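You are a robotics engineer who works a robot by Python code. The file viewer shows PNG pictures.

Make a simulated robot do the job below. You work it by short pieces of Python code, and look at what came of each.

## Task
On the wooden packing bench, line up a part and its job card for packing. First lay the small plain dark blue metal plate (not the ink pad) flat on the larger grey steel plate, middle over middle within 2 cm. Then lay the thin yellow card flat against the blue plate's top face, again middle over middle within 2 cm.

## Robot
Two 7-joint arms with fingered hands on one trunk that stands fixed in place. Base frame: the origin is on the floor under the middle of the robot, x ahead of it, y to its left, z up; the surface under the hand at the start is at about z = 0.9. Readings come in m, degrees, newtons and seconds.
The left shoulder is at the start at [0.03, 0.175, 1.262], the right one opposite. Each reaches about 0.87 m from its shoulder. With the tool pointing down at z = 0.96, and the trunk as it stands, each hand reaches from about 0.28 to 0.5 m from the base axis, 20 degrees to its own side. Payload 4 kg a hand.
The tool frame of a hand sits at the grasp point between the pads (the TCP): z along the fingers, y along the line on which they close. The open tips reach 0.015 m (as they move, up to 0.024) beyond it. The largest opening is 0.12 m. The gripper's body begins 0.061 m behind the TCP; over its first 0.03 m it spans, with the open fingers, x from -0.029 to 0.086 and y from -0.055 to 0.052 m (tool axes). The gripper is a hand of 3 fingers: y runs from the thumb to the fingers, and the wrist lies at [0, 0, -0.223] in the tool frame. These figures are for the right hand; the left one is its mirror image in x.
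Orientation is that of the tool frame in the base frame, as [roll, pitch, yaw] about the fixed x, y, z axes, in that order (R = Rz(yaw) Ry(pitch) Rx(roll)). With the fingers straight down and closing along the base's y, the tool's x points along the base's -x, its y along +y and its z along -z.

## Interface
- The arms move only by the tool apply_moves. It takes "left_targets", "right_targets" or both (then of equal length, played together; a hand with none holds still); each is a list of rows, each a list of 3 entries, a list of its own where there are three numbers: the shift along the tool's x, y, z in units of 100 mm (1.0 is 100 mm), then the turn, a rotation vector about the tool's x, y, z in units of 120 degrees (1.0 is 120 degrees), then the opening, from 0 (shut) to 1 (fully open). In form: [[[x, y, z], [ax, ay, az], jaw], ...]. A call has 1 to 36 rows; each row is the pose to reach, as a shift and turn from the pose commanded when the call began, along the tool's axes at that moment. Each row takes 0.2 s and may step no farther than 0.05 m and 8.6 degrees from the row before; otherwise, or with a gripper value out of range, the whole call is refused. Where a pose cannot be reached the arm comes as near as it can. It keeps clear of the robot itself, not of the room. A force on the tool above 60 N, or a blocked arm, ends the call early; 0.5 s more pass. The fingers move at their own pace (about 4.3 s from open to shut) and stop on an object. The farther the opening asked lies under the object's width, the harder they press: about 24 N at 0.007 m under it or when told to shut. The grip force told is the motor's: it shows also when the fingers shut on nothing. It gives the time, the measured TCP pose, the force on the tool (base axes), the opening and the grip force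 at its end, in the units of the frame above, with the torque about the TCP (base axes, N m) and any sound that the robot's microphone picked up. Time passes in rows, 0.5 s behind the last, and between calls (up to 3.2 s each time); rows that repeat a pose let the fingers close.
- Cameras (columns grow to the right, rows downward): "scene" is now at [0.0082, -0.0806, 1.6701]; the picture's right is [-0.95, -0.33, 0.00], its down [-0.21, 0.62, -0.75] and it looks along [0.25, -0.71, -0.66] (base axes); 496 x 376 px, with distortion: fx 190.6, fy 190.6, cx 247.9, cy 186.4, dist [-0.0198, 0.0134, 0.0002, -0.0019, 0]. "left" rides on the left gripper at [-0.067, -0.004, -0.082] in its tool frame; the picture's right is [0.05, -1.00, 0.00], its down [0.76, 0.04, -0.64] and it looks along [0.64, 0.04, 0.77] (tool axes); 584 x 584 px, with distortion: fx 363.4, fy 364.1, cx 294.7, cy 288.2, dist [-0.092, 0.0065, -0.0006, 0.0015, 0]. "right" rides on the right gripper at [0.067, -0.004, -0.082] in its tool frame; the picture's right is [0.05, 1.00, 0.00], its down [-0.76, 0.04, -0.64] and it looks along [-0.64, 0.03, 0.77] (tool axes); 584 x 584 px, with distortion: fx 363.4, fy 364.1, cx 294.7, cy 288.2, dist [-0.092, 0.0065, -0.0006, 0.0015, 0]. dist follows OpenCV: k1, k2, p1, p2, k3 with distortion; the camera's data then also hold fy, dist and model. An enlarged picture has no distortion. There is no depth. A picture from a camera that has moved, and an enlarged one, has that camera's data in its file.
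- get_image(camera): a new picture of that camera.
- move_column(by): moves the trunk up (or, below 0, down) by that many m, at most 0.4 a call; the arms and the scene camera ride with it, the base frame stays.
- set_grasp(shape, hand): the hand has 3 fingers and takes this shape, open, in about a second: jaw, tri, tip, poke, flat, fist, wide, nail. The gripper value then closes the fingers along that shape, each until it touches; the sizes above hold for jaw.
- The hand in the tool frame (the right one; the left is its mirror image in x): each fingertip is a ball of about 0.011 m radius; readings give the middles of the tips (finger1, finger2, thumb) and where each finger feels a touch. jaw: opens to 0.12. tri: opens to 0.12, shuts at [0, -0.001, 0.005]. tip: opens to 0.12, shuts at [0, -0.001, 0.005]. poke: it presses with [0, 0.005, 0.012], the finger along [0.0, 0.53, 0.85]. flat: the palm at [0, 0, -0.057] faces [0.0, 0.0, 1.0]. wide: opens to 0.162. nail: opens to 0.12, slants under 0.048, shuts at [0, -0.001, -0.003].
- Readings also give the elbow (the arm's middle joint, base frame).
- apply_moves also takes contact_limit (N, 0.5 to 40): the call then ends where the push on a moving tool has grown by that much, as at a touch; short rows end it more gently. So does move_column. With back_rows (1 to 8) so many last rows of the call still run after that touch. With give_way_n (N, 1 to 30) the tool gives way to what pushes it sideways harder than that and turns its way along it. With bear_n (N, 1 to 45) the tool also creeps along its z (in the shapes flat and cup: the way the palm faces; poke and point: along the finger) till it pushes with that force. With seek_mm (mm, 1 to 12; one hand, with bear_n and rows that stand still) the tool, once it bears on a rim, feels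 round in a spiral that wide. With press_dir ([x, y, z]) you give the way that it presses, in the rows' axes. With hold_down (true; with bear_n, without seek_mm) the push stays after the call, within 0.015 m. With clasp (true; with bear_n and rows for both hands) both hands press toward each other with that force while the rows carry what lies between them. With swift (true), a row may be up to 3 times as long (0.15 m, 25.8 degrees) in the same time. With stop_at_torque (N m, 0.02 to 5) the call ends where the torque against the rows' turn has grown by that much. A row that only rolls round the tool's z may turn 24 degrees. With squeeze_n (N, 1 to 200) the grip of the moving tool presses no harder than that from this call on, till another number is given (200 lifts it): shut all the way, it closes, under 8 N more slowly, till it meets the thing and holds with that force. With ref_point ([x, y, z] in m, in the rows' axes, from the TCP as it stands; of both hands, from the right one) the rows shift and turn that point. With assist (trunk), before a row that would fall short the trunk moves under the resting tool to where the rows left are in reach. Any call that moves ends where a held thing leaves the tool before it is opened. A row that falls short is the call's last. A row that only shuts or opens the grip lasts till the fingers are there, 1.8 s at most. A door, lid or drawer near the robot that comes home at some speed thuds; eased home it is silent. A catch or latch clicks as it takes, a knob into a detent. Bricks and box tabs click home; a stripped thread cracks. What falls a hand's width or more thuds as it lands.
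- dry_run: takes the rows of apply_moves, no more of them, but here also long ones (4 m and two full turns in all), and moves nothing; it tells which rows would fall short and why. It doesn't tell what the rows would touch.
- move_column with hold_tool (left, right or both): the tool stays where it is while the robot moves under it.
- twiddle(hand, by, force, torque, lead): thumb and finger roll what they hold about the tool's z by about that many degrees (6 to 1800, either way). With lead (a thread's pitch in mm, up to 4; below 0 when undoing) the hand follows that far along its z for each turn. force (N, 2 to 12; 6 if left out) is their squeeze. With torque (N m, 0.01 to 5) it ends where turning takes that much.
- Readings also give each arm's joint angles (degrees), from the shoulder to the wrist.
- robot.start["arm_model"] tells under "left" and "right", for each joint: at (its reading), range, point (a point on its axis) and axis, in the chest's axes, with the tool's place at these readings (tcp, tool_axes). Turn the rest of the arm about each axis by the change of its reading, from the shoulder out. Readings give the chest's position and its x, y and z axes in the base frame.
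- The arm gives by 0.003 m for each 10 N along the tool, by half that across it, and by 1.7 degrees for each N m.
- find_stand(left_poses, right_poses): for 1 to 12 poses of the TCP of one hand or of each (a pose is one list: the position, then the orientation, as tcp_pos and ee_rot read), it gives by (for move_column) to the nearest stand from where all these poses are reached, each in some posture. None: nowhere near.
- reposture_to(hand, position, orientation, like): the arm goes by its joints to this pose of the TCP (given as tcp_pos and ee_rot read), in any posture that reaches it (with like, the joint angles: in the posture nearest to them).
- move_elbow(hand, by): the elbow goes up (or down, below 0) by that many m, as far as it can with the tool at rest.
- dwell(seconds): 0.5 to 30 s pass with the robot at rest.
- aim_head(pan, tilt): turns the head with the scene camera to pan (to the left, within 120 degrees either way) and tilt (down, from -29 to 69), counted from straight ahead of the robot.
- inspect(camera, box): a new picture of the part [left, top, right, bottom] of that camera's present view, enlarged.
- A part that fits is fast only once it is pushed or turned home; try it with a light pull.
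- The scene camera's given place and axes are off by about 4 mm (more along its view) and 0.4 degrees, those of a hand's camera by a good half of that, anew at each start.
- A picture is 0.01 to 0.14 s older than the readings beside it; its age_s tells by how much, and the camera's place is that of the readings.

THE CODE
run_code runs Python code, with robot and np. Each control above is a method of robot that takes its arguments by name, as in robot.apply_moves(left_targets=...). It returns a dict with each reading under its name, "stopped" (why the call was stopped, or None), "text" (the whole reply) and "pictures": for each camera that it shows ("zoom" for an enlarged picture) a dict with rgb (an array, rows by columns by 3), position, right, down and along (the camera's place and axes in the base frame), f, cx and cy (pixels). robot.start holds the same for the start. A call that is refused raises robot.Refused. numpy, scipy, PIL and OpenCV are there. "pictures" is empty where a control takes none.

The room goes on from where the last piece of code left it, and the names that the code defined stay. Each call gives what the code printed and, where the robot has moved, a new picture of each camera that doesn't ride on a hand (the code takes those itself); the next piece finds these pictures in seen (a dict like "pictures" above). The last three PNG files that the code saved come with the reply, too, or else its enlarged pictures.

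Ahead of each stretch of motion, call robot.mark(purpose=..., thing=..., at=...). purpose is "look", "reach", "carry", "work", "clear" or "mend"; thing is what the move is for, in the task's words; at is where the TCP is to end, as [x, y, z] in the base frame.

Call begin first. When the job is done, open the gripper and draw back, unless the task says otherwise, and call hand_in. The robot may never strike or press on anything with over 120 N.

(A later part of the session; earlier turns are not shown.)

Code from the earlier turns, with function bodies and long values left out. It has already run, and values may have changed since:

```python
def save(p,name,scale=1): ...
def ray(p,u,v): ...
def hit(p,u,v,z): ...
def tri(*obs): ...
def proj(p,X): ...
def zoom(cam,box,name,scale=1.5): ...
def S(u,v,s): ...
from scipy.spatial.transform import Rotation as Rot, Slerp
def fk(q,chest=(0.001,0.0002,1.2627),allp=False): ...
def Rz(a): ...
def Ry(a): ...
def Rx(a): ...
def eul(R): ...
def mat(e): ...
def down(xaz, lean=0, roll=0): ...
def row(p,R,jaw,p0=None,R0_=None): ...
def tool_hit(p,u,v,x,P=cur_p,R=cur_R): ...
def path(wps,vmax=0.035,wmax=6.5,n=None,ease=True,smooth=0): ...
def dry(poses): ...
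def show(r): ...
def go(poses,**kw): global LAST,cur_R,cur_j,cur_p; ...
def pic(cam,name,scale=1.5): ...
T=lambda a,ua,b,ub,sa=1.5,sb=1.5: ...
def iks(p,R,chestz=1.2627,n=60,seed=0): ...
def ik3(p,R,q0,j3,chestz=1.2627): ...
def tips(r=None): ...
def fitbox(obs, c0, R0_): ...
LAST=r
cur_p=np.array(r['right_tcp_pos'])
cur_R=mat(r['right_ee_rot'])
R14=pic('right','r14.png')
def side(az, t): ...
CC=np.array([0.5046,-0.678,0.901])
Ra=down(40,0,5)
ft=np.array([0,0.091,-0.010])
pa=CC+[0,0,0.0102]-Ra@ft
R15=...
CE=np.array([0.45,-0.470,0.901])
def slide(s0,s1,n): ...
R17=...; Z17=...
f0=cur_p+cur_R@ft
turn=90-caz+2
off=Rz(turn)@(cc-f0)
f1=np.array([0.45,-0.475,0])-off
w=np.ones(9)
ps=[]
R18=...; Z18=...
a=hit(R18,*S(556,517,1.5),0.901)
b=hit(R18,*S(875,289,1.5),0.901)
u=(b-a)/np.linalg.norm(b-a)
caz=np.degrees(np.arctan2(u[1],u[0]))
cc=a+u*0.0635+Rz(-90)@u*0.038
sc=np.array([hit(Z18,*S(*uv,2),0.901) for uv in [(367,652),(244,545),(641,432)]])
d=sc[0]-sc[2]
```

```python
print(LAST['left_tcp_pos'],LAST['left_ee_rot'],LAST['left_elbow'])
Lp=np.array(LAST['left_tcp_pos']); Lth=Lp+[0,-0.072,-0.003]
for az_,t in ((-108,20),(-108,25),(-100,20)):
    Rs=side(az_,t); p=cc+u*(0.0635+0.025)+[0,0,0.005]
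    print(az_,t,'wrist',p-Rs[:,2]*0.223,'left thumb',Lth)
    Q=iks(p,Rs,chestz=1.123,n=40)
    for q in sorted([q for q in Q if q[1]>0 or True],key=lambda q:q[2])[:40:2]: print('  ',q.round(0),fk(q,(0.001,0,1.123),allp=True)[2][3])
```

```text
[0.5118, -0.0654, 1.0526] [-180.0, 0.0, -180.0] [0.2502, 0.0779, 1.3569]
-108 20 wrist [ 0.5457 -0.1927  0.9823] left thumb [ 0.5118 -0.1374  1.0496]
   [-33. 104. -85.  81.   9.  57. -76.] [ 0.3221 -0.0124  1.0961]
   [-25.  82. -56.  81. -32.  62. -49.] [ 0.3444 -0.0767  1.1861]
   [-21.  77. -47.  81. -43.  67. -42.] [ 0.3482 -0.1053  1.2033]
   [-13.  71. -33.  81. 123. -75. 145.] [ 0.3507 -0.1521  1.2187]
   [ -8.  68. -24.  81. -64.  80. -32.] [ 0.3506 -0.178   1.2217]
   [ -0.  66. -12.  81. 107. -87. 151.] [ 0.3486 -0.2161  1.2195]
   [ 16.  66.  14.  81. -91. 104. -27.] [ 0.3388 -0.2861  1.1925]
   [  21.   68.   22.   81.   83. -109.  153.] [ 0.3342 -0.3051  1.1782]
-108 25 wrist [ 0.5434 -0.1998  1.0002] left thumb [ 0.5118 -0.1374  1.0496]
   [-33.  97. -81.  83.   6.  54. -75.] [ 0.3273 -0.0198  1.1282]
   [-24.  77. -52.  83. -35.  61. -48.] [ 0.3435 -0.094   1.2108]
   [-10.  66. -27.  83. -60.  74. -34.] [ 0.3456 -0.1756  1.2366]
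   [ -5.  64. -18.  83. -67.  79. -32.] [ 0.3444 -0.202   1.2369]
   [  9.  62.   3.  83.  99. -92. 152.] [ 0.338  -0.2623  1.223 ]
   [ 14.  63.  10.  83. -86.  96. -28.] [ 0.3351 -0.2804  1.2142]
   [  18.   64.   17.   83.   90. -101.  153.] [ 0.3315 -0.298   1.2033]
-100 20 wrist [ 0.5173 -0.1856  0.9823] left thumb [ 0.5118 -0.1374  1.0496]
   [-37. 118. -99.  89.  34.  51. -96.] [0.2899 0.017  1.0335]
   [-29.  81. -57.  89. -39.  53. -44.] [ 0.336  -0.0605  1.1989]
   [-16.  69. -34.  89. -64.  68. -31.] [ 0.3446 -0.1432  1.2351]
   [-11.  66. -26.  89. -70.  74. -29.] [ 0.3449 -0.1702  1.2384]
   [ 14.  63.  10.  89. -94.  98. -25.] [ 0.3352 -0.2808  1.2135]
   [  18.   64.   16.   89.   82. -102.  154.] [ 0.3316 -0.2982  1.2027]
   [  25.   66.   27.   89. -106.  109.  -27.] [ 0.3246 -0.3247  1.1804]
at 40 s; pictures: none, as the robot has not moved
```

```python
AZ=caz-180
Rs=side(AZ,20); ce=cc+u*0.0635
ppre=ce+u*0.035; ppre[2]=0.905
sl=Slerp([0,1],Rot.from_matrix([cur_R,Rs]))
ps=[(cur_p+[0,0,0.006],cur_R,1.0)]
sv=cur_p.copy(); cur_p=cur_p+[0,0,0.006]
ps+=[(p,R,0.19) for p,R,j in path([(cur_p+[0.003,0.003,0.028],sl(0.04).as_matrix(),1),(np.array([0.455,-0.385,0.97]),sl(0.72).as_matrix(),1),(ppre,Rs,1)],vmax=0.018,wmax=5.5,smooth=1.5)]
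cur_p=sv
for p,R,j in ps: print(p,p+R@ft,p+R@np.array([0,0.03,0.008]))
n=len(ps); LR=mat(LAST['left_ee_rot']); dl=np.array([-0.02,0.11,0.0])
ss=np.clip(np.arange(1,n+1)/10,0,1); ss=ss*ss*(3-2*ss)
lrows=[[list(map(float,LR.T@dl*s/0.1)),[0,0,0],1.0] for s in ss]
t=robot.dry_run(right_targets=[row(*w) for w in ps],left_targets=lrows)['text']; print(t)
```

```text
[ 0.3608 -0.4999  0.916 ] [ 0.4488 -0.4747  0.9177] [ 0.3888 -0.4918  0.9053]
[ 0.3616 -0.4991  0.923 ] [ 0.4493 -0.4731  0.9238] [ 0.3894 -0.4909  0.912 ]
[ 0.3642 -0.4962  0.9345] [ 0.4513 -0.4682  0.9327] [ 0.3916 -0.4876  0.9227]
[ 0.3703 -0.4889  0.9428] [ 0.456  -0.4573  0.9362] [ 0.3968 -0.4796  0.9295]
[ 0.3777 -0.4798  0.948 ] [ 0.4613 -0.4444  0.9357] [ 0.4031 -0.4699  0.933 ]
[ 0.3864 -0.4691  0.9505] [ 0.467  -0.43    0.9317] [ 0.4103 -0.4587  0.9336]
[ 0.3951 -0.4584  0.9529] [ 0.4722 -0.416   0.9277] [ 0.4175 -0.4477  0.9342]
[ 0.4038 -0.4478  0.9554] [ 0.4769 -0.4026  0.9237] [ 0.4245 -0.4368  0.935 ]
[ 0.4125 -0.4371  0.9579] [ 0.4811 -0.3898  0.9199] [ 0.4314 -0.4262  0.9358]
[ 0.4212 -0.4264  0.9604] [ 0.4848 -0.3776  0.9162] [ 0.4382 -0.4157  0.9367]
[ 0.4299 -0.4158  0.9629] [ 0.4882 -0.366   0.9128] [ 0.445  -0.4054  0.9378]
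[ 0.4386 -0.4051  0.9653] [ 0.4912 -0.355   0.9096] [ 0.4517 -0.3953  0.9389]
[ 0.4471 -0.3954  0.9661] [ 0.4937 -0.3456  0.9049] [ 0.4582 -0.3864  0.9385]
[ 0.4551 -0.3887  0.9617] [ 0.4953 -0.3398  0.8956] [ 0.4641 -0.3806  0.9332]
[ 0.4624 -0.3848  0.9523] [ 0.4963 -0.3375  0.8817] [ 0.4695 -0.3778  0.9229]
[ 0.4692 -0.3838  0.9381] [ 0.4965 -0.3386  0.8633] [ 0.4743 -0.378   0.908 ]
[ 0.476  -0.3832  0.9231] [ 0.4966 -0.3407  0.8446] [ 0.4791 -0.3788  0.8925]
[ 0.4813 -0.3827  0.911 ] [ 0.4966 -0.3428  0.8301] [ 0.4829 -0.3795  0.8802]
[ 0.484  -0.3825  0.905 ] [ 0.4966 -0.344   0.8229] [ 0.4849 -0.3799  0.8741]
every row is in reach
left fingertips at the last pose, as now bent (base frame): [[0.506, 0.115, 1.047], [0.476, 0.115, 1.047], [0.491, -0.028, 1.049]]
right fingertips at the last pose, as now bent (base frame): [[0.482, -0.336, 0.821], [0.51, -0.346, 0.822], [0.477, -0.401, 0.994]]
at 40 s; pictures: scene
```

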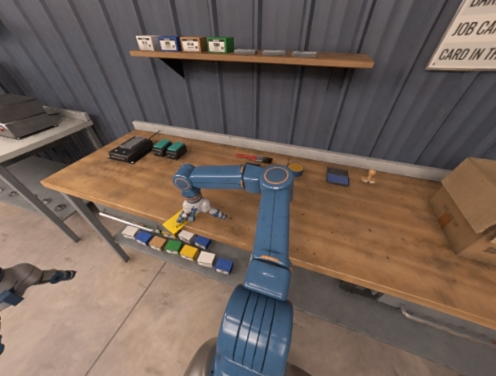

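```python
bump=np.sin(np.pi*np.arange(n)/(n-1))*0.012
ps2=[(p+[0,0,b_],R,j) for (p,R,j),b_ in zip(ps,bump)]
t=robot.dry_run(right_targets=[row(*w) for w in ps2],left_targets=lrows)['text']
if 'every row' in t:
    robot.mark(purpose='reach',thing='thin yellow card',at=[float(x) for x in ce])
    go(ps2,left_targets=lrows); print(tips())
    R19=pic('right','r19.png'); Z19=zoom('scene',[110,180,220,263],'z19.png',2)
else: print(t)
```

```text
t: 43.9
right_tcp_pos: [0.483, -0.3799, 0.9031]
right_ee_rot: [-109.8, -0.1, 162.1]
right_ft_force: [-0.3, -0.3, 0.1]
right_ft_torque: [0.02, 0.0, 0.03]
right_finger_gap: 0.0308
right_finger_force: 0.1
right_shape: wide
right_fingertips: [[0.0147, 0.0261, 0.0049], [-0.0149, 0.0248, 0.0046], [-0.0004, -0.0282, 0.0031]]
right_joint angles: [10.9, 66.3, 7.8, 79.9, -85.9, 100.3, -27.0]
right_elbow: [0.3441, -0.2592, 1.2004]
left joints allow a turn about the tool's z of: [320.0, -110.0]
right joints allow a turn about the tool's z of: [200.0, -140.0]
trunk travel left (down, up): [-0.184, 0.356]
chest position: [0.0012, 0.0001, 1.123]
chest axes: [[1.0, 0.0, -0.0005], [0.0, 1.0, -0.0001], [0.0005, 0.0001, 1.0]]
head pan, tilt: [-71.0, 41.2]
err [-0.001   0.0026 -0.0019] [-0.1593  0.1569  0.188 ]
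[[ 0.4703 -0.3713  0.8769]
 [ 0.4984 -0.3806  0.8782]
 [ 0.4796 -0.3919  0.9286]]
at 44 s; pictures: scene, r19.png, z19.png
```

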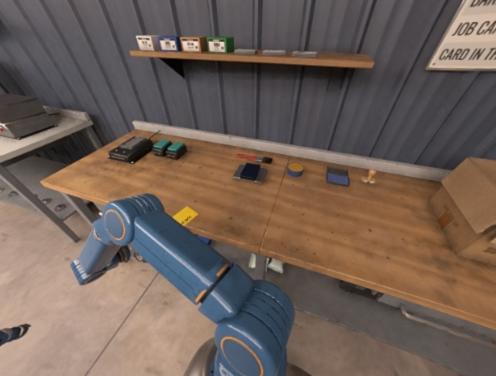

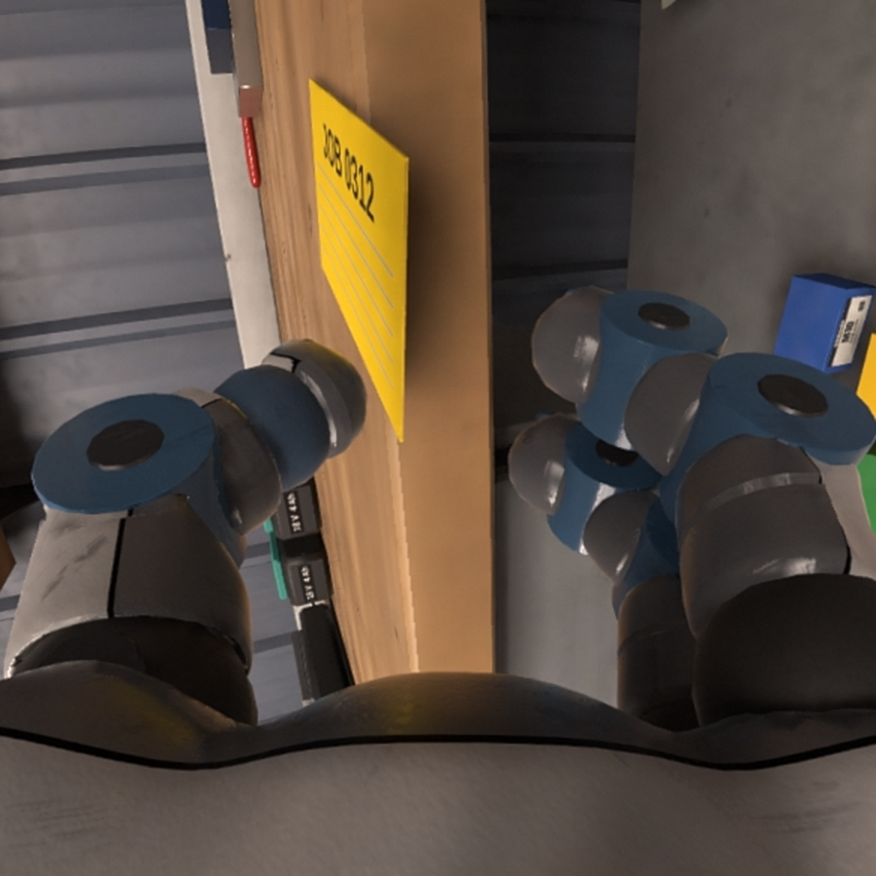

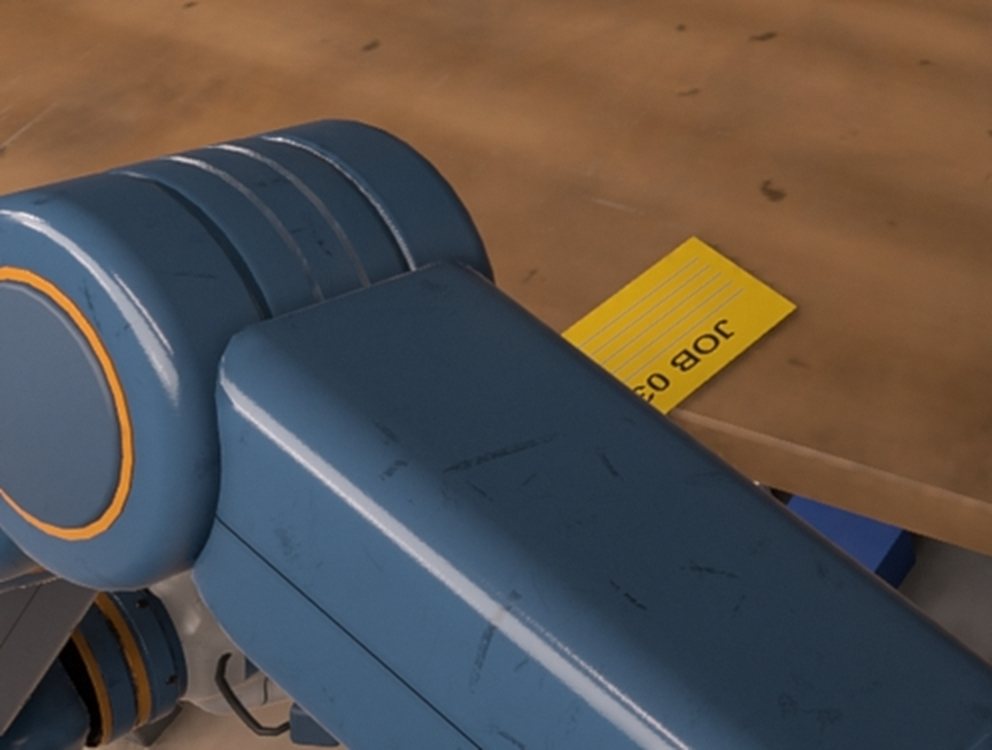

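```python
MC=[(0.0635,0.038,0),(0.0635,-0.038,0),(-0.0635,-0.038,0),(-0.0635,0.038,0)]
uvs=[(408,157),(401,442),(321,262),(309,78)]
c19,Rc19,e=fitbox([(R19,m,S(*uv,1.5)) for m,uv in zip(MC,uvs)],cc,Rz(caz)); print(c19,eul(Rc19),e,c19+Rc19[:,0]*0.0635,ce)
print([hit(R19,*S(*uv,1.5),0.901) for uv in uvs])
Pm=np.array(LAST['right_tcp_pos']);Rm=mat(LAST['right_ee_rot'])
print('distal',tool_hit(R19,*S(664,316,1.5),0.028,Pm,Rm),tool_hit(R19,*S(727,335,1.5),0.027,Pm,Rm))
print('middle',tool_hit(R19,*S(793,394,1.5),0.029,Pm,Rm),tool_hit(R19,*S(708,372,1.5),0.028,Pm,Rm))
Z19b=zoom('scene',[226,155,274,191],'z19b.png',2)
Z19c=zoom('right',[170,20,450,320],'z19c.png',1.5)
```

```text
[ 0.4494 -0.4738  0.9037] [-0.261   0.2651 71.7953] 1.5546413507678365 [ 0.4693 -0.4135  0.9034] [ 0.4732 -0.4158  0.901 ]
[array([ 0.4325, -0.4089,  0.901 ]), array([ 0.5104, -0.4357,  0.901 ]), array([ 0.4666, -0.5692,  0.901 ]), array([ 0.39  , -0.5425,  0.901 ])]
distal [ 0.028   0.0319 -0.0046] [ 0.027   0.042  -0.0077]
middle [ 0.029   0.0427 -0.0267] [ 0.028   0.0331 -0.0209]
at 44 s; pictures: z19b.png, z19c.png
```

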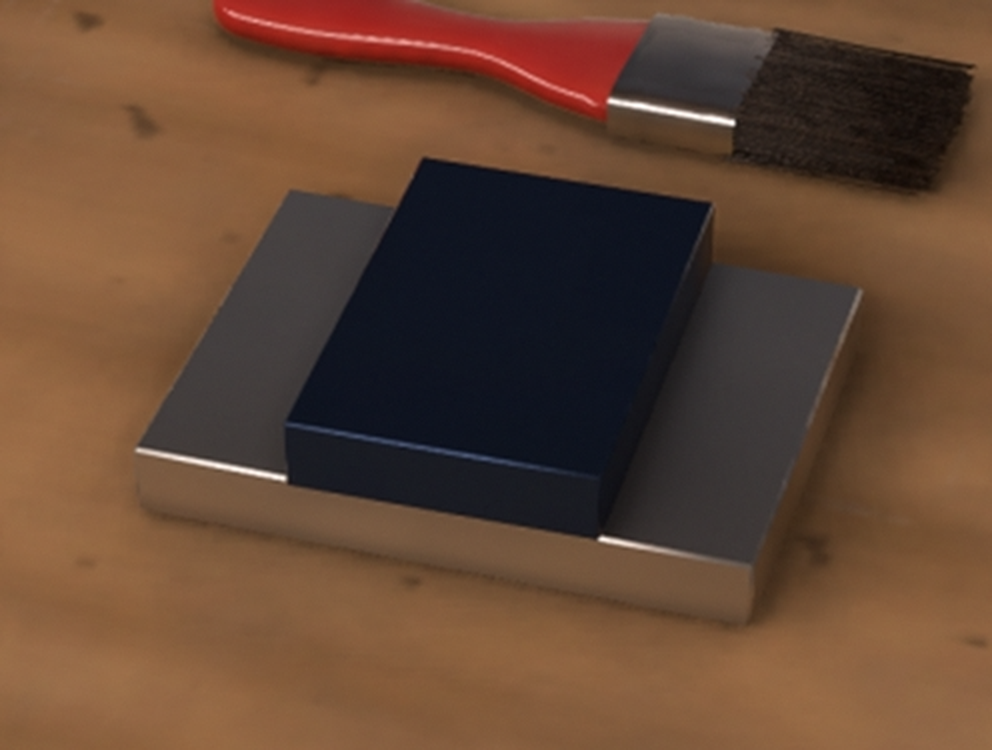

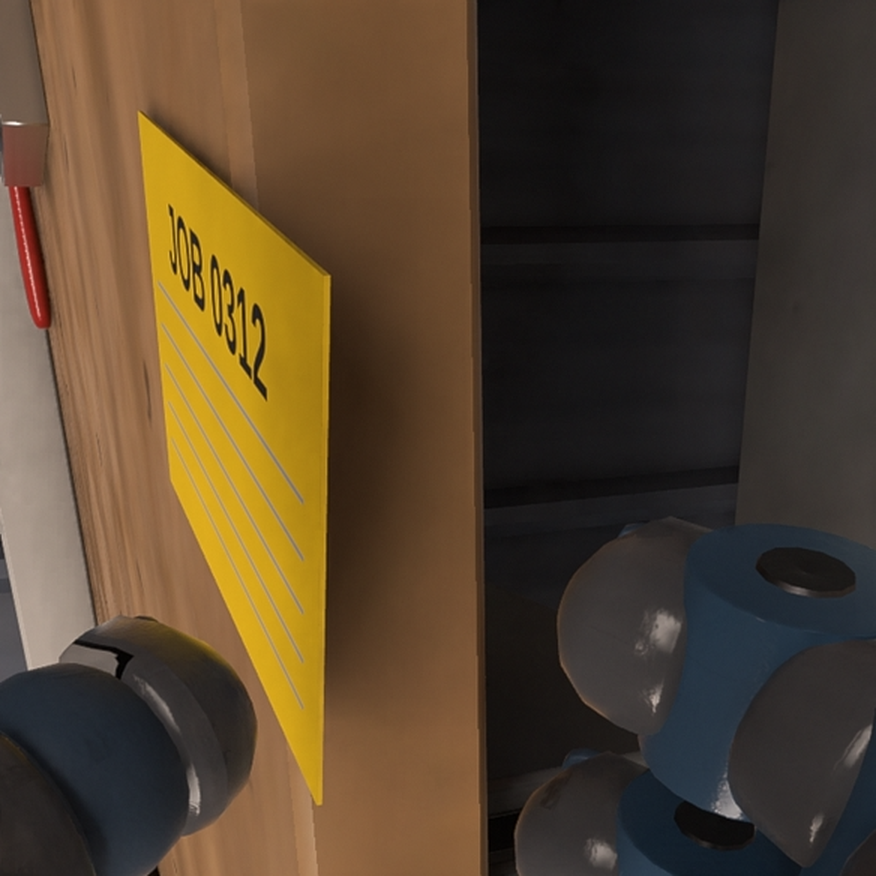

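```python
ce=np.array([0.471,-0.4145,0.9012])
Rk=side(AZ,15)
fb=ce-u*0.012+[0,0,-0.0107]
pk=fb-Rk@np.array([0,0.0098,0.0055]); print(pk)
ps=path([(pk,Rk,0.15)],n=7)
if 'every row' in dry(ps):
    robot.mark(purpose='reach',thing='thin yellow card',at=[float(x) for x in pk])
    go(ps,contact_limit=4); print(tips())
    R20=pic('right','r20.png')
```

```text
[ 0.4681 -0.4233  0.9014]
every row is in reach
right fingertips at the last pose, as now bent (base frame): [[0.454, -0.416, 0.874], [0.482, -0.424, 0.875], [0.464, -0.432, 0.927]]
t: 46.1
right_tcp_pos: [0.4678, -0.422, 0.9002]
right_ee_rot: [-105.3, -0.1, 162.1]
right_ft_force: [0.5, -0.5, -1.1]
right_ft_torque: [0.01, -0.01, 0.01]
right_finger_gap: 0.0245
right_finger_force: 0.0
right_shape: wide
right_fingertips: [[0.0144, 0.0209, 0.0034], [-0.0153, 0.0221, 0.0042], [0.0003, -0.022, 0.0019]]
right_joint angles: [13.2, 66.2, 3.5, 81.8, -89.0, 98.9, -26.0]
right_elbow: [0.3424, -0.2786, 1.1924]
right joints allow a turn about the tool's z of: [190.0, -140.0]
trunk travel left (down, up): [-0.184, 0.356]
chest position: [0.0011, 0.0, 1.123]
chest axes: [[1.0, 0.0, -0.0005], [0.0, 1.0, 0.0], [0.0005, 0.0, 1.0]]
head pan, tilt: [-71.0, 41.2]
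err [-0.0003  0.0013 -0.0012] [0.3162 0.0024 0.1875]
[[ 0.4547 -0.4154  0.8792]
 [ 0.4829 -0.425   0.8777]
 [ 0.4652 -0.4292  0.9209]]
at 46 s; pictures: scene, r20.png
```

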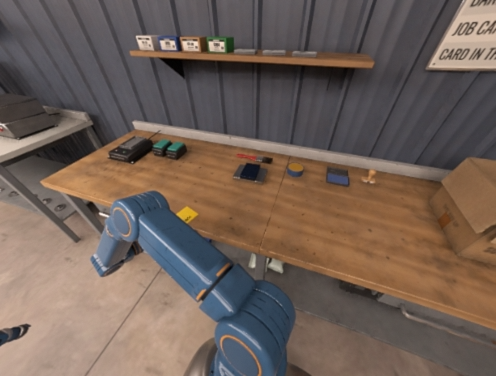

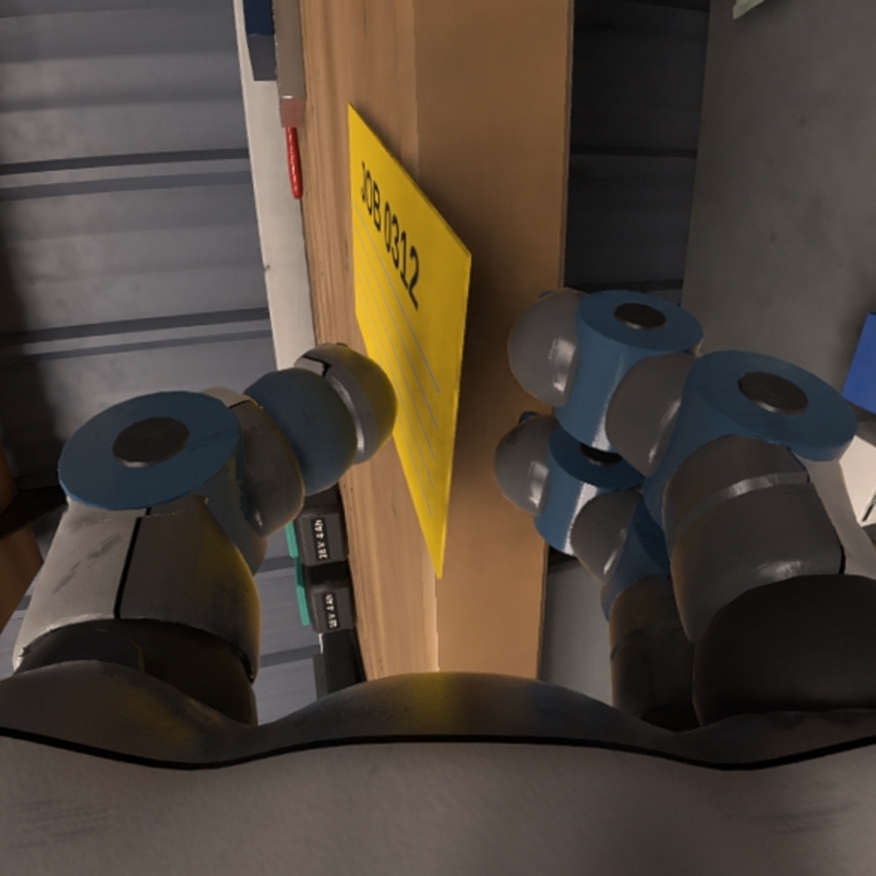

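```python
pk2=pk-u*0.002+[0,0,0.0012]
robot.mark(purpose='reach',thing='thin yellow card',at=[float(x) for x in pk2])
go([(pk2,Rk,0.1),(pk2,Rk,0.0),(pk2,Rk,0.0)]); print(tips())
R21=pic('right','r21.png'); Z21=zoom('right',[130,50,480,400],'z21.png',1.5)
```

```text
t: 48.2
right_tcp_pos: [0.4676, -0.4245, 0.901]
right_ee_rot: [-105.1, 0.1, 162.0]
right_ft_force: [0.0, -0.7, 2.8]
right_mean force: [-0.34, -0.08, 1.47]
right_ft_torque: [-0.13, -0.01, 0.0]
right_finger_gap: 0.0003
right_finger_force: 23.9
right_shape: wide
right_fingertips: [[0.0141, 0.0055, 0.0058], [-0.0152, 0.0066, 0.0065], [-0.0002, -0.0123, 0.0026]]
right_touch: [[0.0143, -0.0012, 0.0028], [-0.0151, 0.0001, 0.005], [0.0006, -0.0027, 0.005]]
right_joint angles: [13.2, 66.0, 3.3, 81.9, -89.2, 98.9, -26.0]
right_elbow: [0.3398, -0.2786, 1.1966]
right joints allow a turn about the tool's z of: [190.0, -140.0]
trunk travel left (down, up): [-0.184, 0.356]
chest position: [0.001, 0.0001, 1.123]
chest axes: [[1.0, 0.0, -0.0003], [0.0, 1.0, -0.0001], [0.0003, 0.0001, 1.0]]
head pan, tilt: [-71.0, 41.2]
err [ 0.0001  0.0007 -0.0016] [ 0.0641 -0.1261  0.0879]
[[ 0.4529 -0.4241  0.8942]
 [ 0.4807 -0.4335  0.893 ]
 [ 0.466  -0.43    0.9122]]
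at 48 s; pictures: scene, r21.png, z21.png
```

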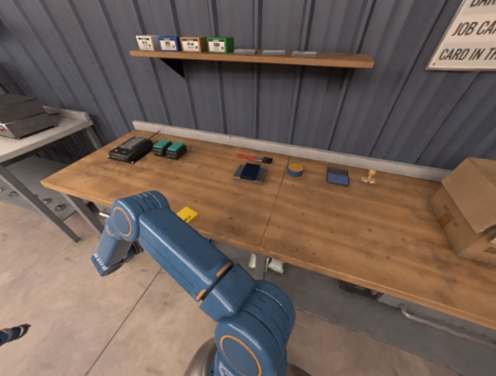

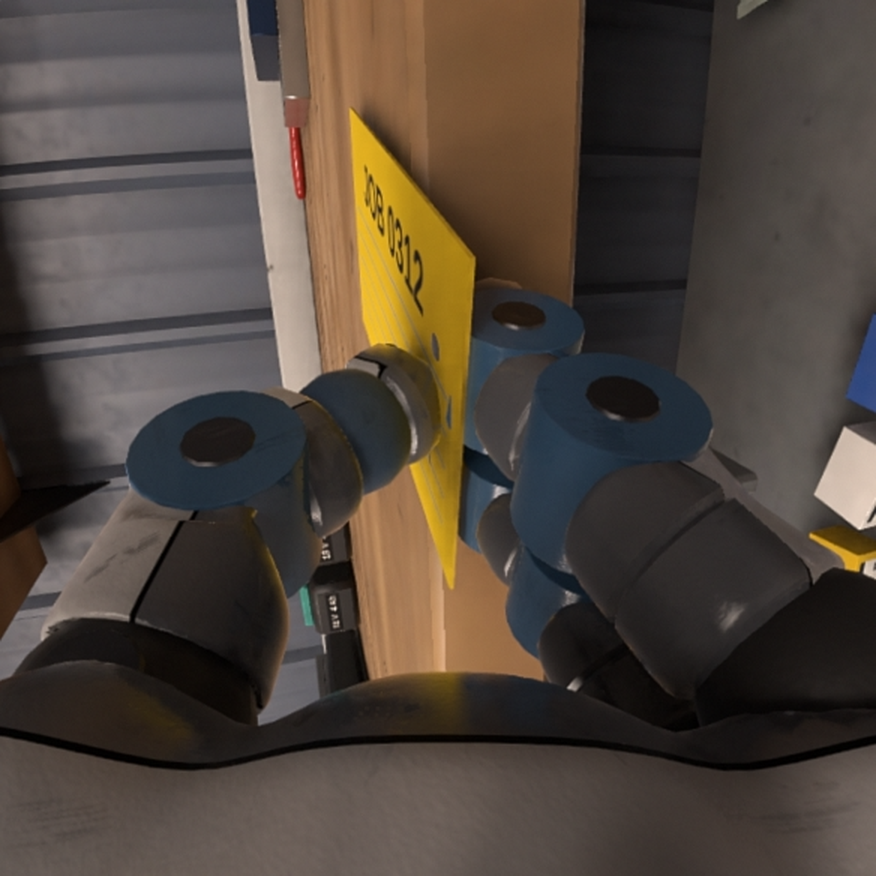

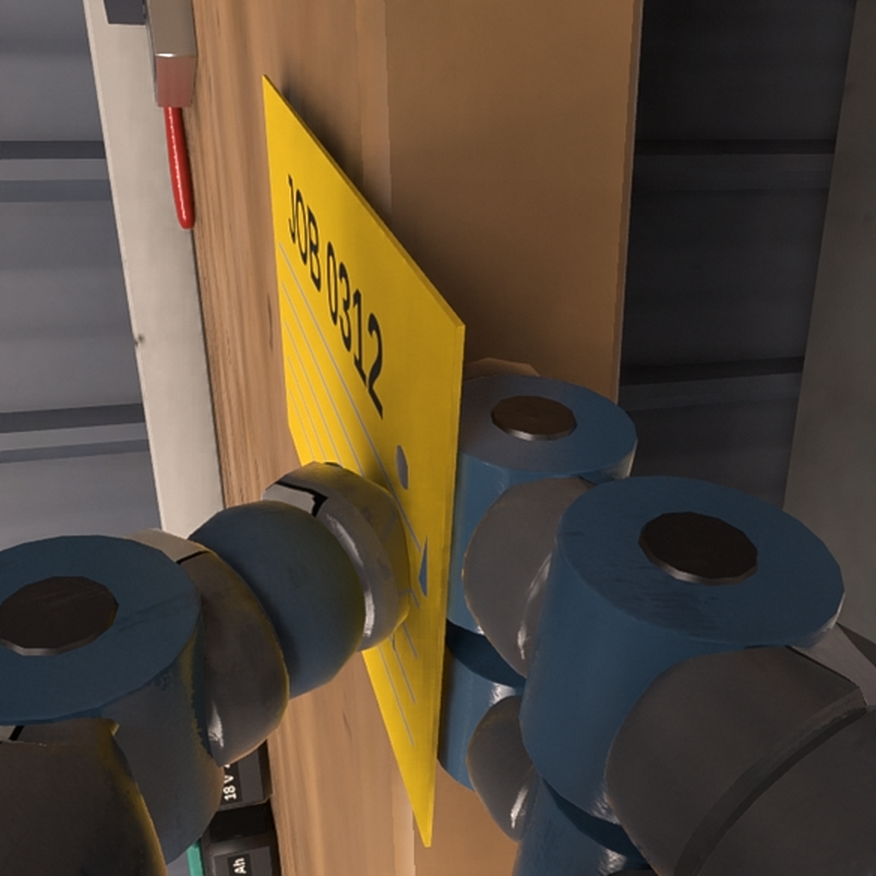

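```python
BC2=np.array([0.2693,-0.850,0.94]); BAZ=-86.7; v=Rz(BAZ)[:,0]
Rq=side(BAZ,24)
fb=BC2-v*0.0755+[0,0,-0.008]
pq=fb-Rq@np.array([0,0.0062,0.006]); print(pq)
ps=path([(cur_p+[0,0.0,0.035],Rk,0),(np.array([0.42,-0.52,0.99]),side(AZ+6,17),0),(pq+[0.012,0.05,0.06],side(BAZ-1,22),0),(pq+[0,0.002,0.04],Rq,0)],vmax=0.028,smooth=1.3)
if 'every row' in dry(ps+[(pq,Rq,0)]):
    robot.mark(purpose='carry',thing='thin yellow card',at=[float(x) for x in pq])
    go(ps); print(tips())
    R22=pic('right','r22.png'); Z22=zoom('right',[130,20,450,420],'z22.png',1.5); Z22s=zoom('scene',[216,145,286,197],'z22s.png',2)
```

```text
[ 0.2648 -0.7717  0.9401]
every row is in reach
right fingertips at the last pose, as now bent (base frame): [[0.25, -0.775, 0.93], [0.28, -0.773, 0.929], [0.265, -0.779, 0.948]]
t: 52.4
right_tcp_pos: [0.263, -0.7677, 0.9768]
right_ee_rot: [-114.4, 0.1, -176.7]
right_ft_force: [0.7, 0.3, -0.1]
right_ft_torque: [-0.02, -0.01, 0.01]
right_finger_gap: 0.0004
right_finger_force: 24.0
right_shape: wide
right_fingertips: [[0.0145, 0.0067, 0.0073], [-0.0152, 0.0066, 0.0065], [0.0003, -0.0108, 0.0031]]
right_touch: [[0.0147, -0.0012, 0.0051], [-0.016, 0.0003, 0.0042], [0.0, -0.003, 0.0044]]
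right_joint angles: [50.5, 30.7, -12.6, 103.4, -141.6, 42.5, -22.2]
right_elbow: [0.151, -0.4175, 1.3209]
right joints allow a turn about the tool's z of: [260.0, -200.0]
trunk travel left (down, up): [-0.184, 0.356]
chest position: [0.0009, -0.0001, 1.1229]
chest axes: [[1.0, 0.0, -0.0003], [0.0, 1.0, 0.0001], [0.0003, -0.0001, 1.0]]
head pan, tilt: [-71.0, 41.2]
err [-0.0018  0.002  -0.0033] [ 0.4051 -0.0768  0.0003]
[[ 0.2488 -0.7724  0.9677]
 [ 0.2784 -0.77    0.9681]
 [ 0.2631 -0.775   0.9854]]
at 52 s; pictures: scene, r22.png, z22.png, z22s.png
```

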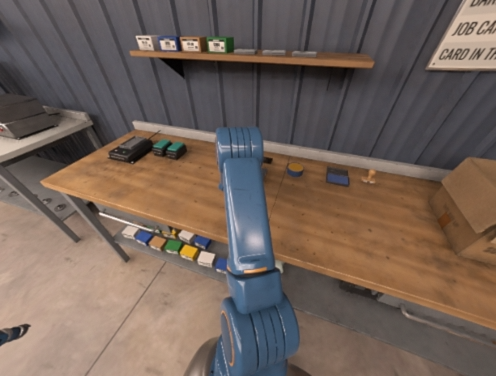

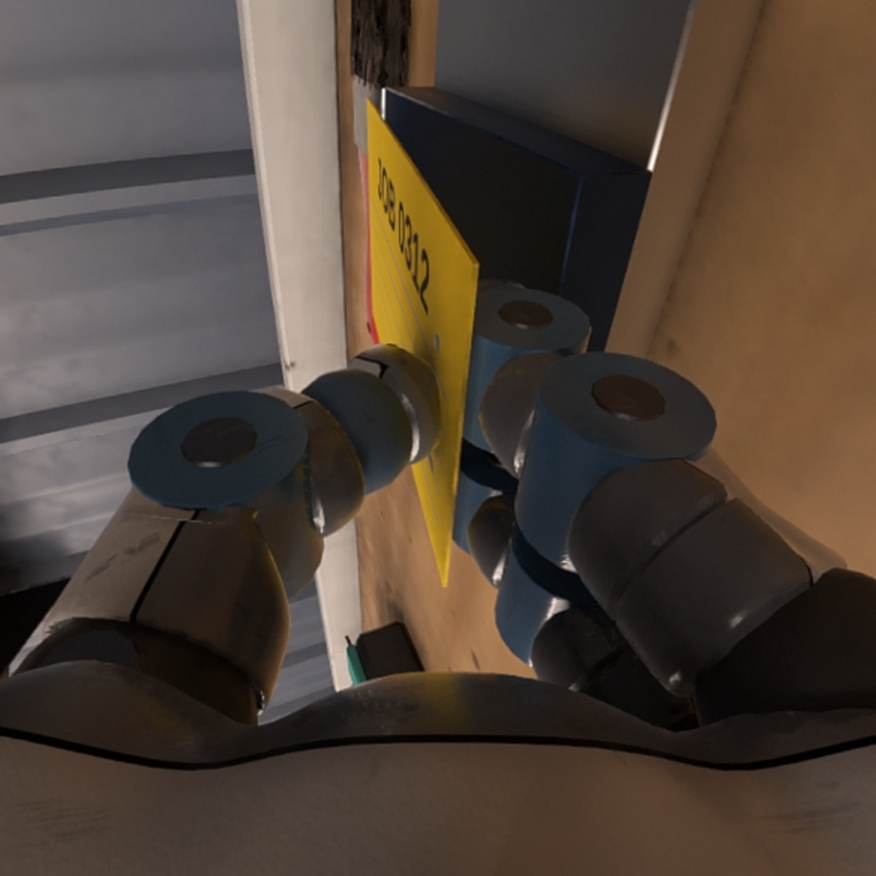

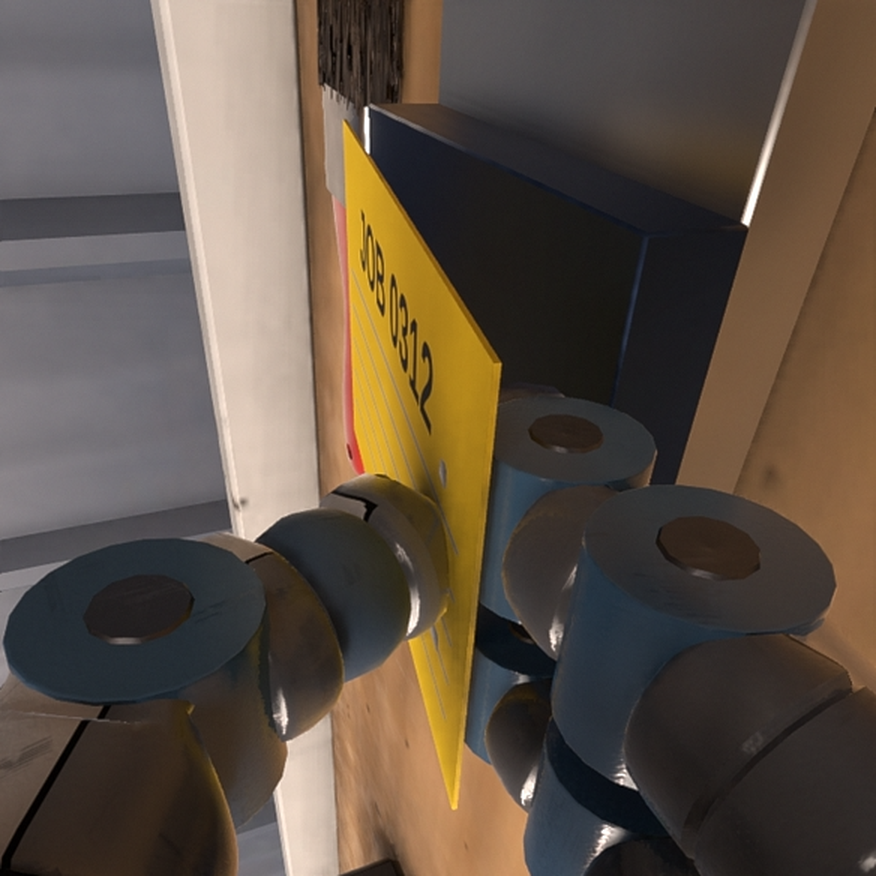

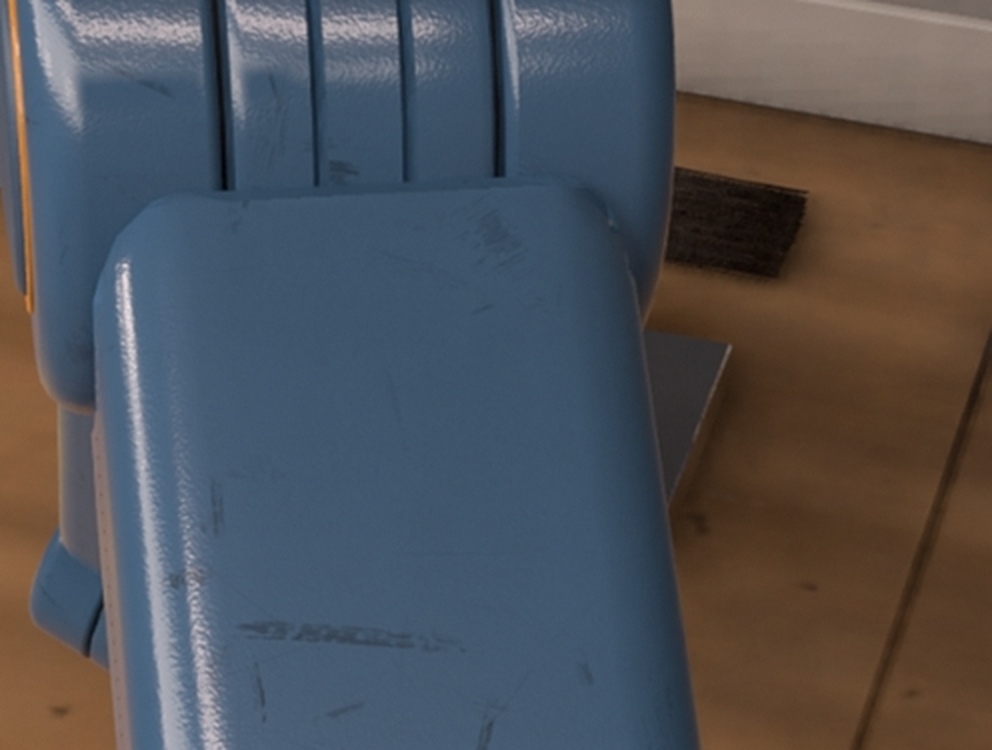

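```python
obs=[(Z22,MC[0],S(495,364,1.5)),(Z22,MC[1],S(453,810,1.5)),(Z22,MC[3],S(343,120,1.5))]
c22,Rc22,e=fitbox(obs,np.array([0.266,-0.825,0.965]),Rz(93)@Ry(-12)); print(c22,eul(Rc22),e); print(c22+np.array(MC)@Rc22.T)
Rb=Rz(BAZ)
for m,uv in (((-0.06,-0.04,0),(645,234)),((0.06,-0.04,0),(366,105)),((-0.06,-0.04,-0.02),(749,227)),((0.06,-0.04,-0.02),(438,104))):
    X=BC2+Rb@np.array(m); print(X,proj(Z22,X)*1.5,uv)
print(T(Z22,(645,234),R14,(131,128)),T(Z22,(366,105),R14,(302,521)),T(Z22,(749,227),R14,(181,49)))
print(R22['position'],np.array(LAST['right_tcp_pos'])+mat(LAST['right_ee_rot'])@np.array([0.067,-0.004,-0.082]))
```

```text
[ 0.2652 -0.819   0.9703] [  0.4484 -11.5856  92.3397] 8.213377800477979e-14
[[ 0.2246 -0.7584  0.9833]
 [ 0.3006 -0.7552  0.9828]
 [ 0.3057 -0.8795  0.9573]
 [ 0.2297 -0.8828  0.9578]]
[ 0.2259 -0.7924  0.94  ] [652.7531 232.8605] (645, 234)
[ 0.2328 -0.9122  0.94  ] [373.49   106.1858] (366, 105)
[ 0.2259 -0.7924  0.92  ] [757.2235 224.9933] (749, 227)
[ 0.2328 -0.9122  0.92  ] [444.5871 105.9804] (438, 104)
(array([ 0.2262, -0.7921,  0.9411]), [np.float64(0.0005203135494535722), np.float64(0.0005203135494532756)]) (array([ 0.2328, -0.913 ,  0.9409]), [np.float64(0.0008665581353856834), np.float64(0.0008665581353857007)]) (array([ 0.2264, -0.7922,  0.9213]), [np.float64(0.00046776893667468825), np.float64(0.00046776893667463176)])
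[ 0.1922 -0.6993  1.0173] [ 0.1918 -0.6987  1.0142]
at 52 s; pictures: none, as the robot has not moved
```

```python
Rq=side(BAZ+0.8,24)
pq1=np.array([0.2655,-0.7725,0.9555])
pq2=pq1+v*0.005; pq2[2]=0.944
ps=path([(pq1,Rq,0)],n=5)
robot.mark(purpose='carry',thing='thin yellow card',at=[float(x) for x in pq2])
r=go(ps,contact_limit=5); print(tips())
R23=pic('right','r23.png')
if not r['stopped']:
    ps=[(pq1+(pq2-pq1)*s,Rq,0.085) for s in (0.1,0.2,0.35,0.55,0.75,0.9,1)]
    go(ps,contact_limit=5); print(tips())
    R24=pic('right','r24.png'); Z24=zoom('right',[130,20,450,420],'z24.png',1.5)
```

```text
t: 54.1
right_tcp_pos: [0.2656, -0.7716, 0.9536]
right_ee_rot: [-114.2, 0.1, -175.7]
right_ft_force: [0.9, 0.8, 1.5]
right_ft_torque: [-0.16, 0.0, -0.02]
right_finger_gap: 0.0002
right_finger_force: 24.1
right_shape: wide
right_fingertips: [[0.0145, 0.0067, 0.0073], [-0.0152, 0.0066, 0.0065], [0.0003, -0.0108, 0.0031]]
right_touch: [[0.0149, -0.0003, 0.0026], [-0.0144, -0.0004, 0.0036], [-0.0001, -0.0036, 0.0058]]
right_joint angles: [53.1, 34.1, -10.5, 102.4, -145.2, 44.5, -19.6]
right_elbow: [0.155, -0.4279, 1.3032]
right joints allow a turn about the tool's z of: [260.0, -200.0]
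trunk travel left (down, up): [-0.184, 0.356]
chest position: [0.0, -0.0005, 1.1235]
chest axes: [[1.0, 0.0, -0.0004], [0.0, 1.0, -0.0002], [0.0004, 0.0002, 1.0]]
head pan, tilt: [-71.0, 41.2]
err [ 0.0001  0.0009 -0.0019] [ 0.2068 -0.0851  0.2002]
[[ 0.2514 -0.7766  0.9445]
 [ 0.281  -0.7737  0.9449]
 [ 0.2658 -0.7789  0.9622]]
t: 55.8
right_tcp_pos: [0.2656, -0.7766, 0.9414]
right_ee_rot: [-114.5, 0.0, -175.8]
right_ft_force: [-0.2, -0.3, 0.6]
right_ft_torque: [0.0, 0.03, 0.0]
right_finger_gap: 0.0138
right_finger_force: 0.2
right_shape: wide
right_fingertips: [[0.0151, 0.0172, 0.0044], [-0.0148, 0.018, 0.0048], [-0.0002, -0.0183, 0.0035]]
right_joint angles: [53.8, 36.0, -10.4, 100.7, -145.9, 44.3, -18.8]
right_elbow: [0.1582, -0.4343, 1.2954]
right joints allow a turn about the tool's z of: [260.0, -210.0]
trunk travel left (down, up): [-0.184, 0.356]
chest position: [-0.0002, -0.0008, 1.1234]
chest axes: [[1.0, 0.0, -0.0003], [0.0, 1.0, 0.0001], [0.0003, -0.0001, 1.0]]
head pan, tilt: [-71.0, 41.2]
err [-0.0002  0.0009 -0.0026] [0.4987 0.0362 0.1   ]
[[ 0.2503 -0.7746  0.9239]
 [ 0.2801 -0.7724  0.923 ]
 [ 0.2666 -0.7873  0.9566]]
at 56 s; pictures: scene, r23.png, r24.png, z24.png
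```

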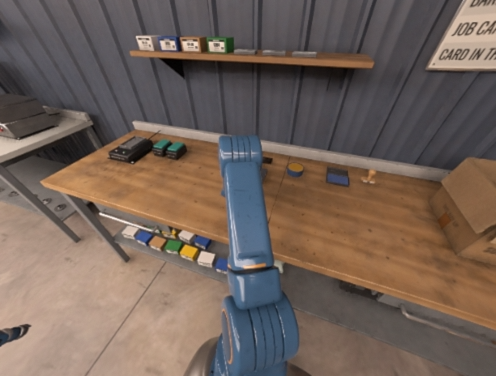

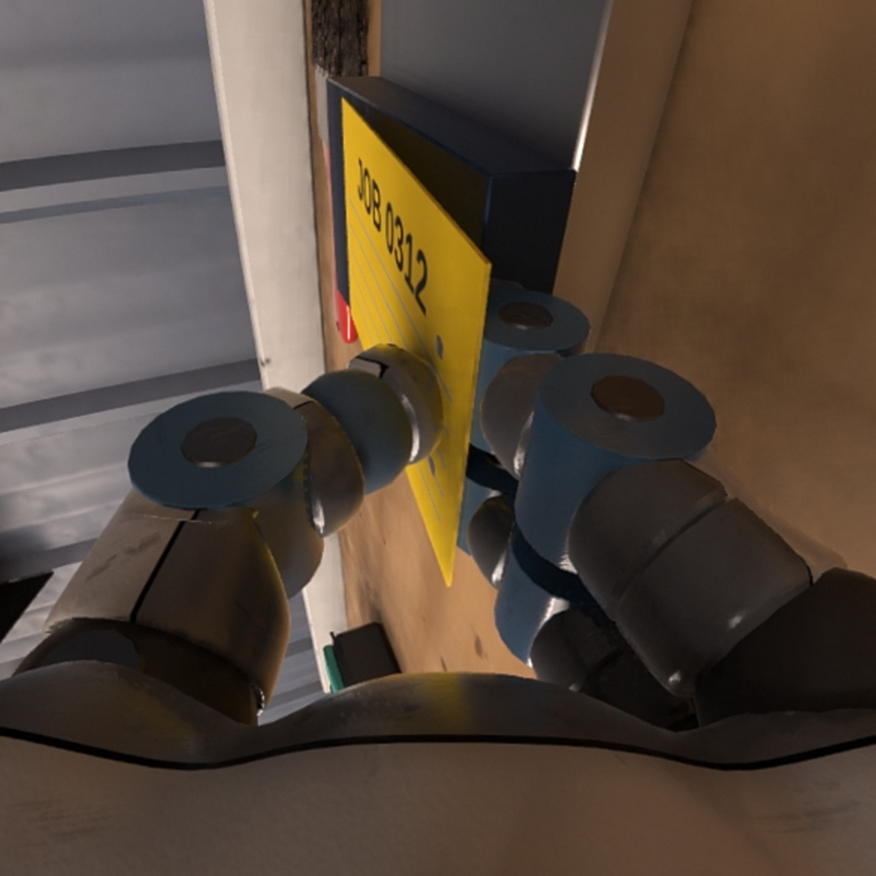

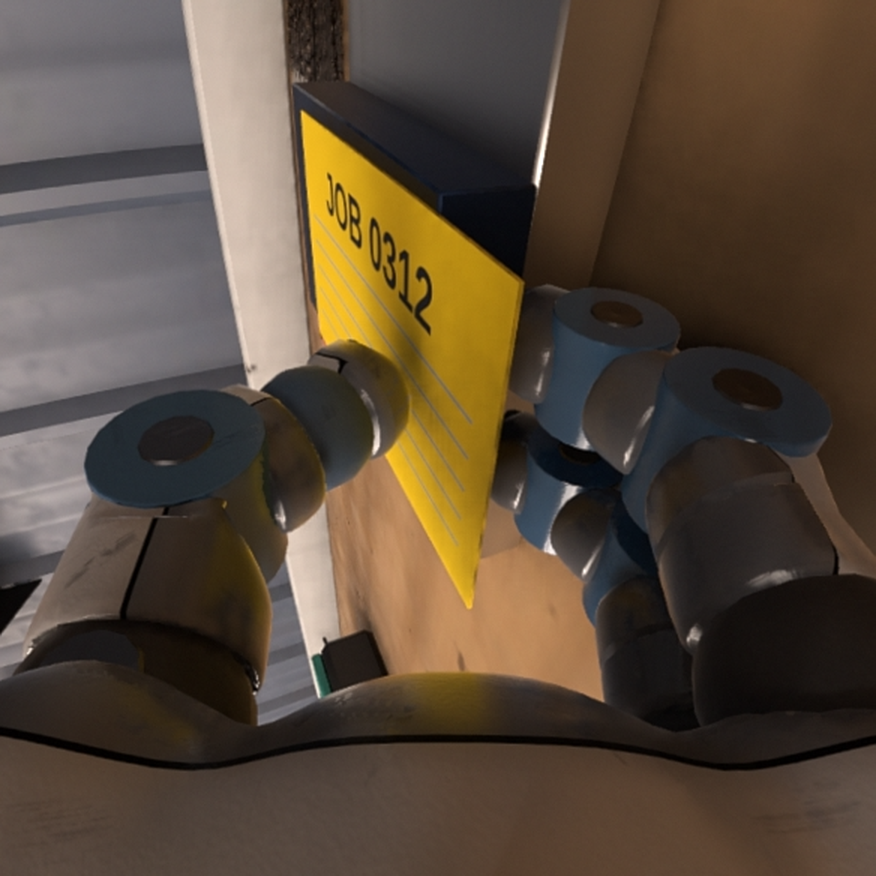

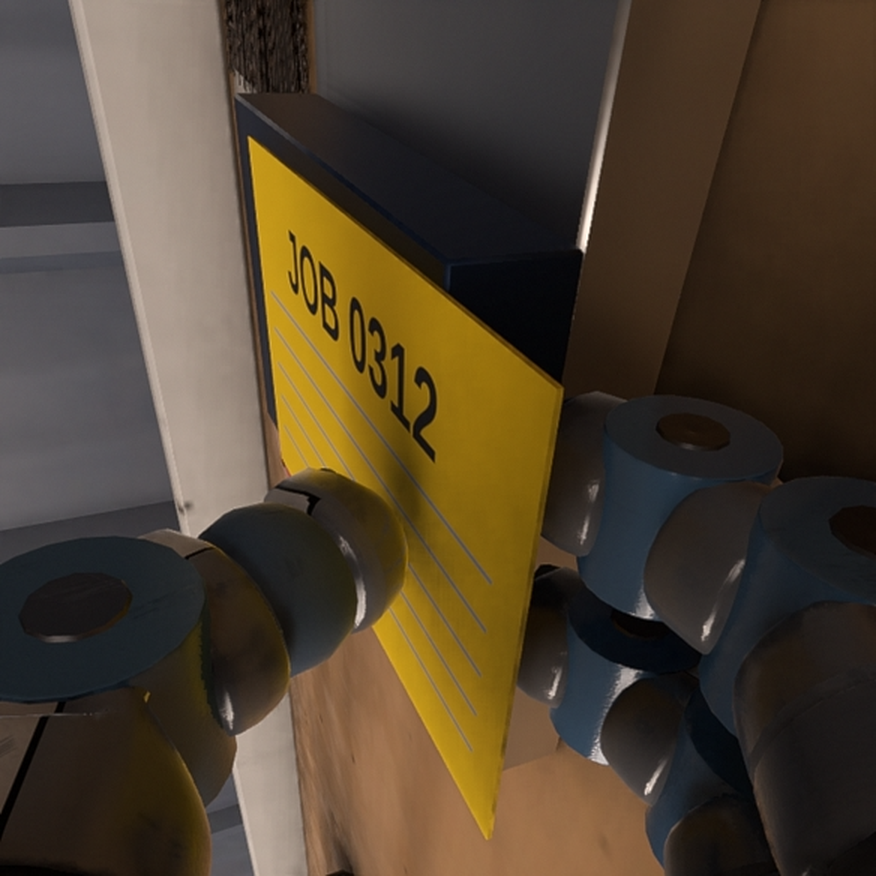

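```python
obs=[(Z24,m,S(*uv,1.5)) for m,uv in zip(MC,[(556,389),(487,839),(281,460),(247,135)])]
c24,Rc24,e=fitbox(obs,np.array([0.266,-0.825,0.941]),Rz(93)); print(c24,eul(Rc24),e); K=c24+np.array(MC)@Rc24.T; print(K)
print('offset in plate axes',Rb.T@(c24-BC2))
ne=(K[0]+K[1])/2
fbT=np.array([0,0.0174,0.0045])
fb=ne-v*0.017; fb[2]=0.9412
pb=fb-Rq@fbT; print(pb,cur_p)
pb0=pb.copy(); pb0[2]=cur_p[2]+0.001
ps=[(cur_p+(pb0-cur_p)*s,Rq,0.085) for s in (0.2,0.55,0.88)]+[(pb0+(pb-pb0)*s,Rq,0.085) for s in (0.2,0.7,1)]
robot.mark(purpose='reach',thing='thin yellow card',at=[float(x) for x in pb])
go(ps); print(tips())
R25=pic('right','r25.png'); Z25=zoom('right',[130,20,450,420],'z25.png',1.5)
```

```text
[ 0.2679 -0.8209  0.943 ] [ 0.0189  0.056  94.2148] 1.2547489235380236
[[ 0.2254 -0.7604  0.9429]
 [ 0.3012 -0.7548  0.9429]
 [ 0.3105 -0.8815  0.943 ]
 [ 0.2347 -0.8871  0.943 ]]
offset in plate axes [-0.0291  0.0003  0.003 ]
[ 0.2625 -0.7436  0.9589] [ 0.2658 -0.7775  0.944 ]
t: 57.3
right_tcp_pos: [0.2624, -0.7423, 0.957]
right_ee_rot: [-114.3, 0.1, -175.7]
right_ft_force: [-0.4, -0.5, 0.5]
right_ft_torque: [-0.02, -0.01, -0.01]
right_finger_gap: 0.0138
right_finger_force: 0.1
right_shape: wide
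right_fingertips: [[0.0151, 0.0172, 0.0044], [-0.0148, 0.018, 0.0048], [-0.0002, -0.0183, 0.0035]]
right_joint angles: [51.5, 31.4, -10.2, 108.9, -145.3, 48.1, -18.2]
right_elbow: [0.1542, -0.422, 1.316]
right joints allow a turn about the tool's z of: [260.0, -210.0]
trunk travel left (down, up): [-0.184, 0.356]
chest position: [-0.0002, -0.0008, 1.1235]
chest axes: [[1.0, 0.0, -0.0003], [0.0, 1.0, 0.0001], [0.0003, -0.0001, 1.0]]
head pan, tilt: [-71.0, 41.2]
err [-0.0001  0.0013 -0.0019] [ 0.3065 -0.0778  0.2003]
[[ 0.2471 -0.7404  0.9395]
 [ 0.277  -0.7382  0.9386]
 [ 0.2634 -0.753   0.9722]]
at 57 s; pictures: scene, r25.png, z25.png
```

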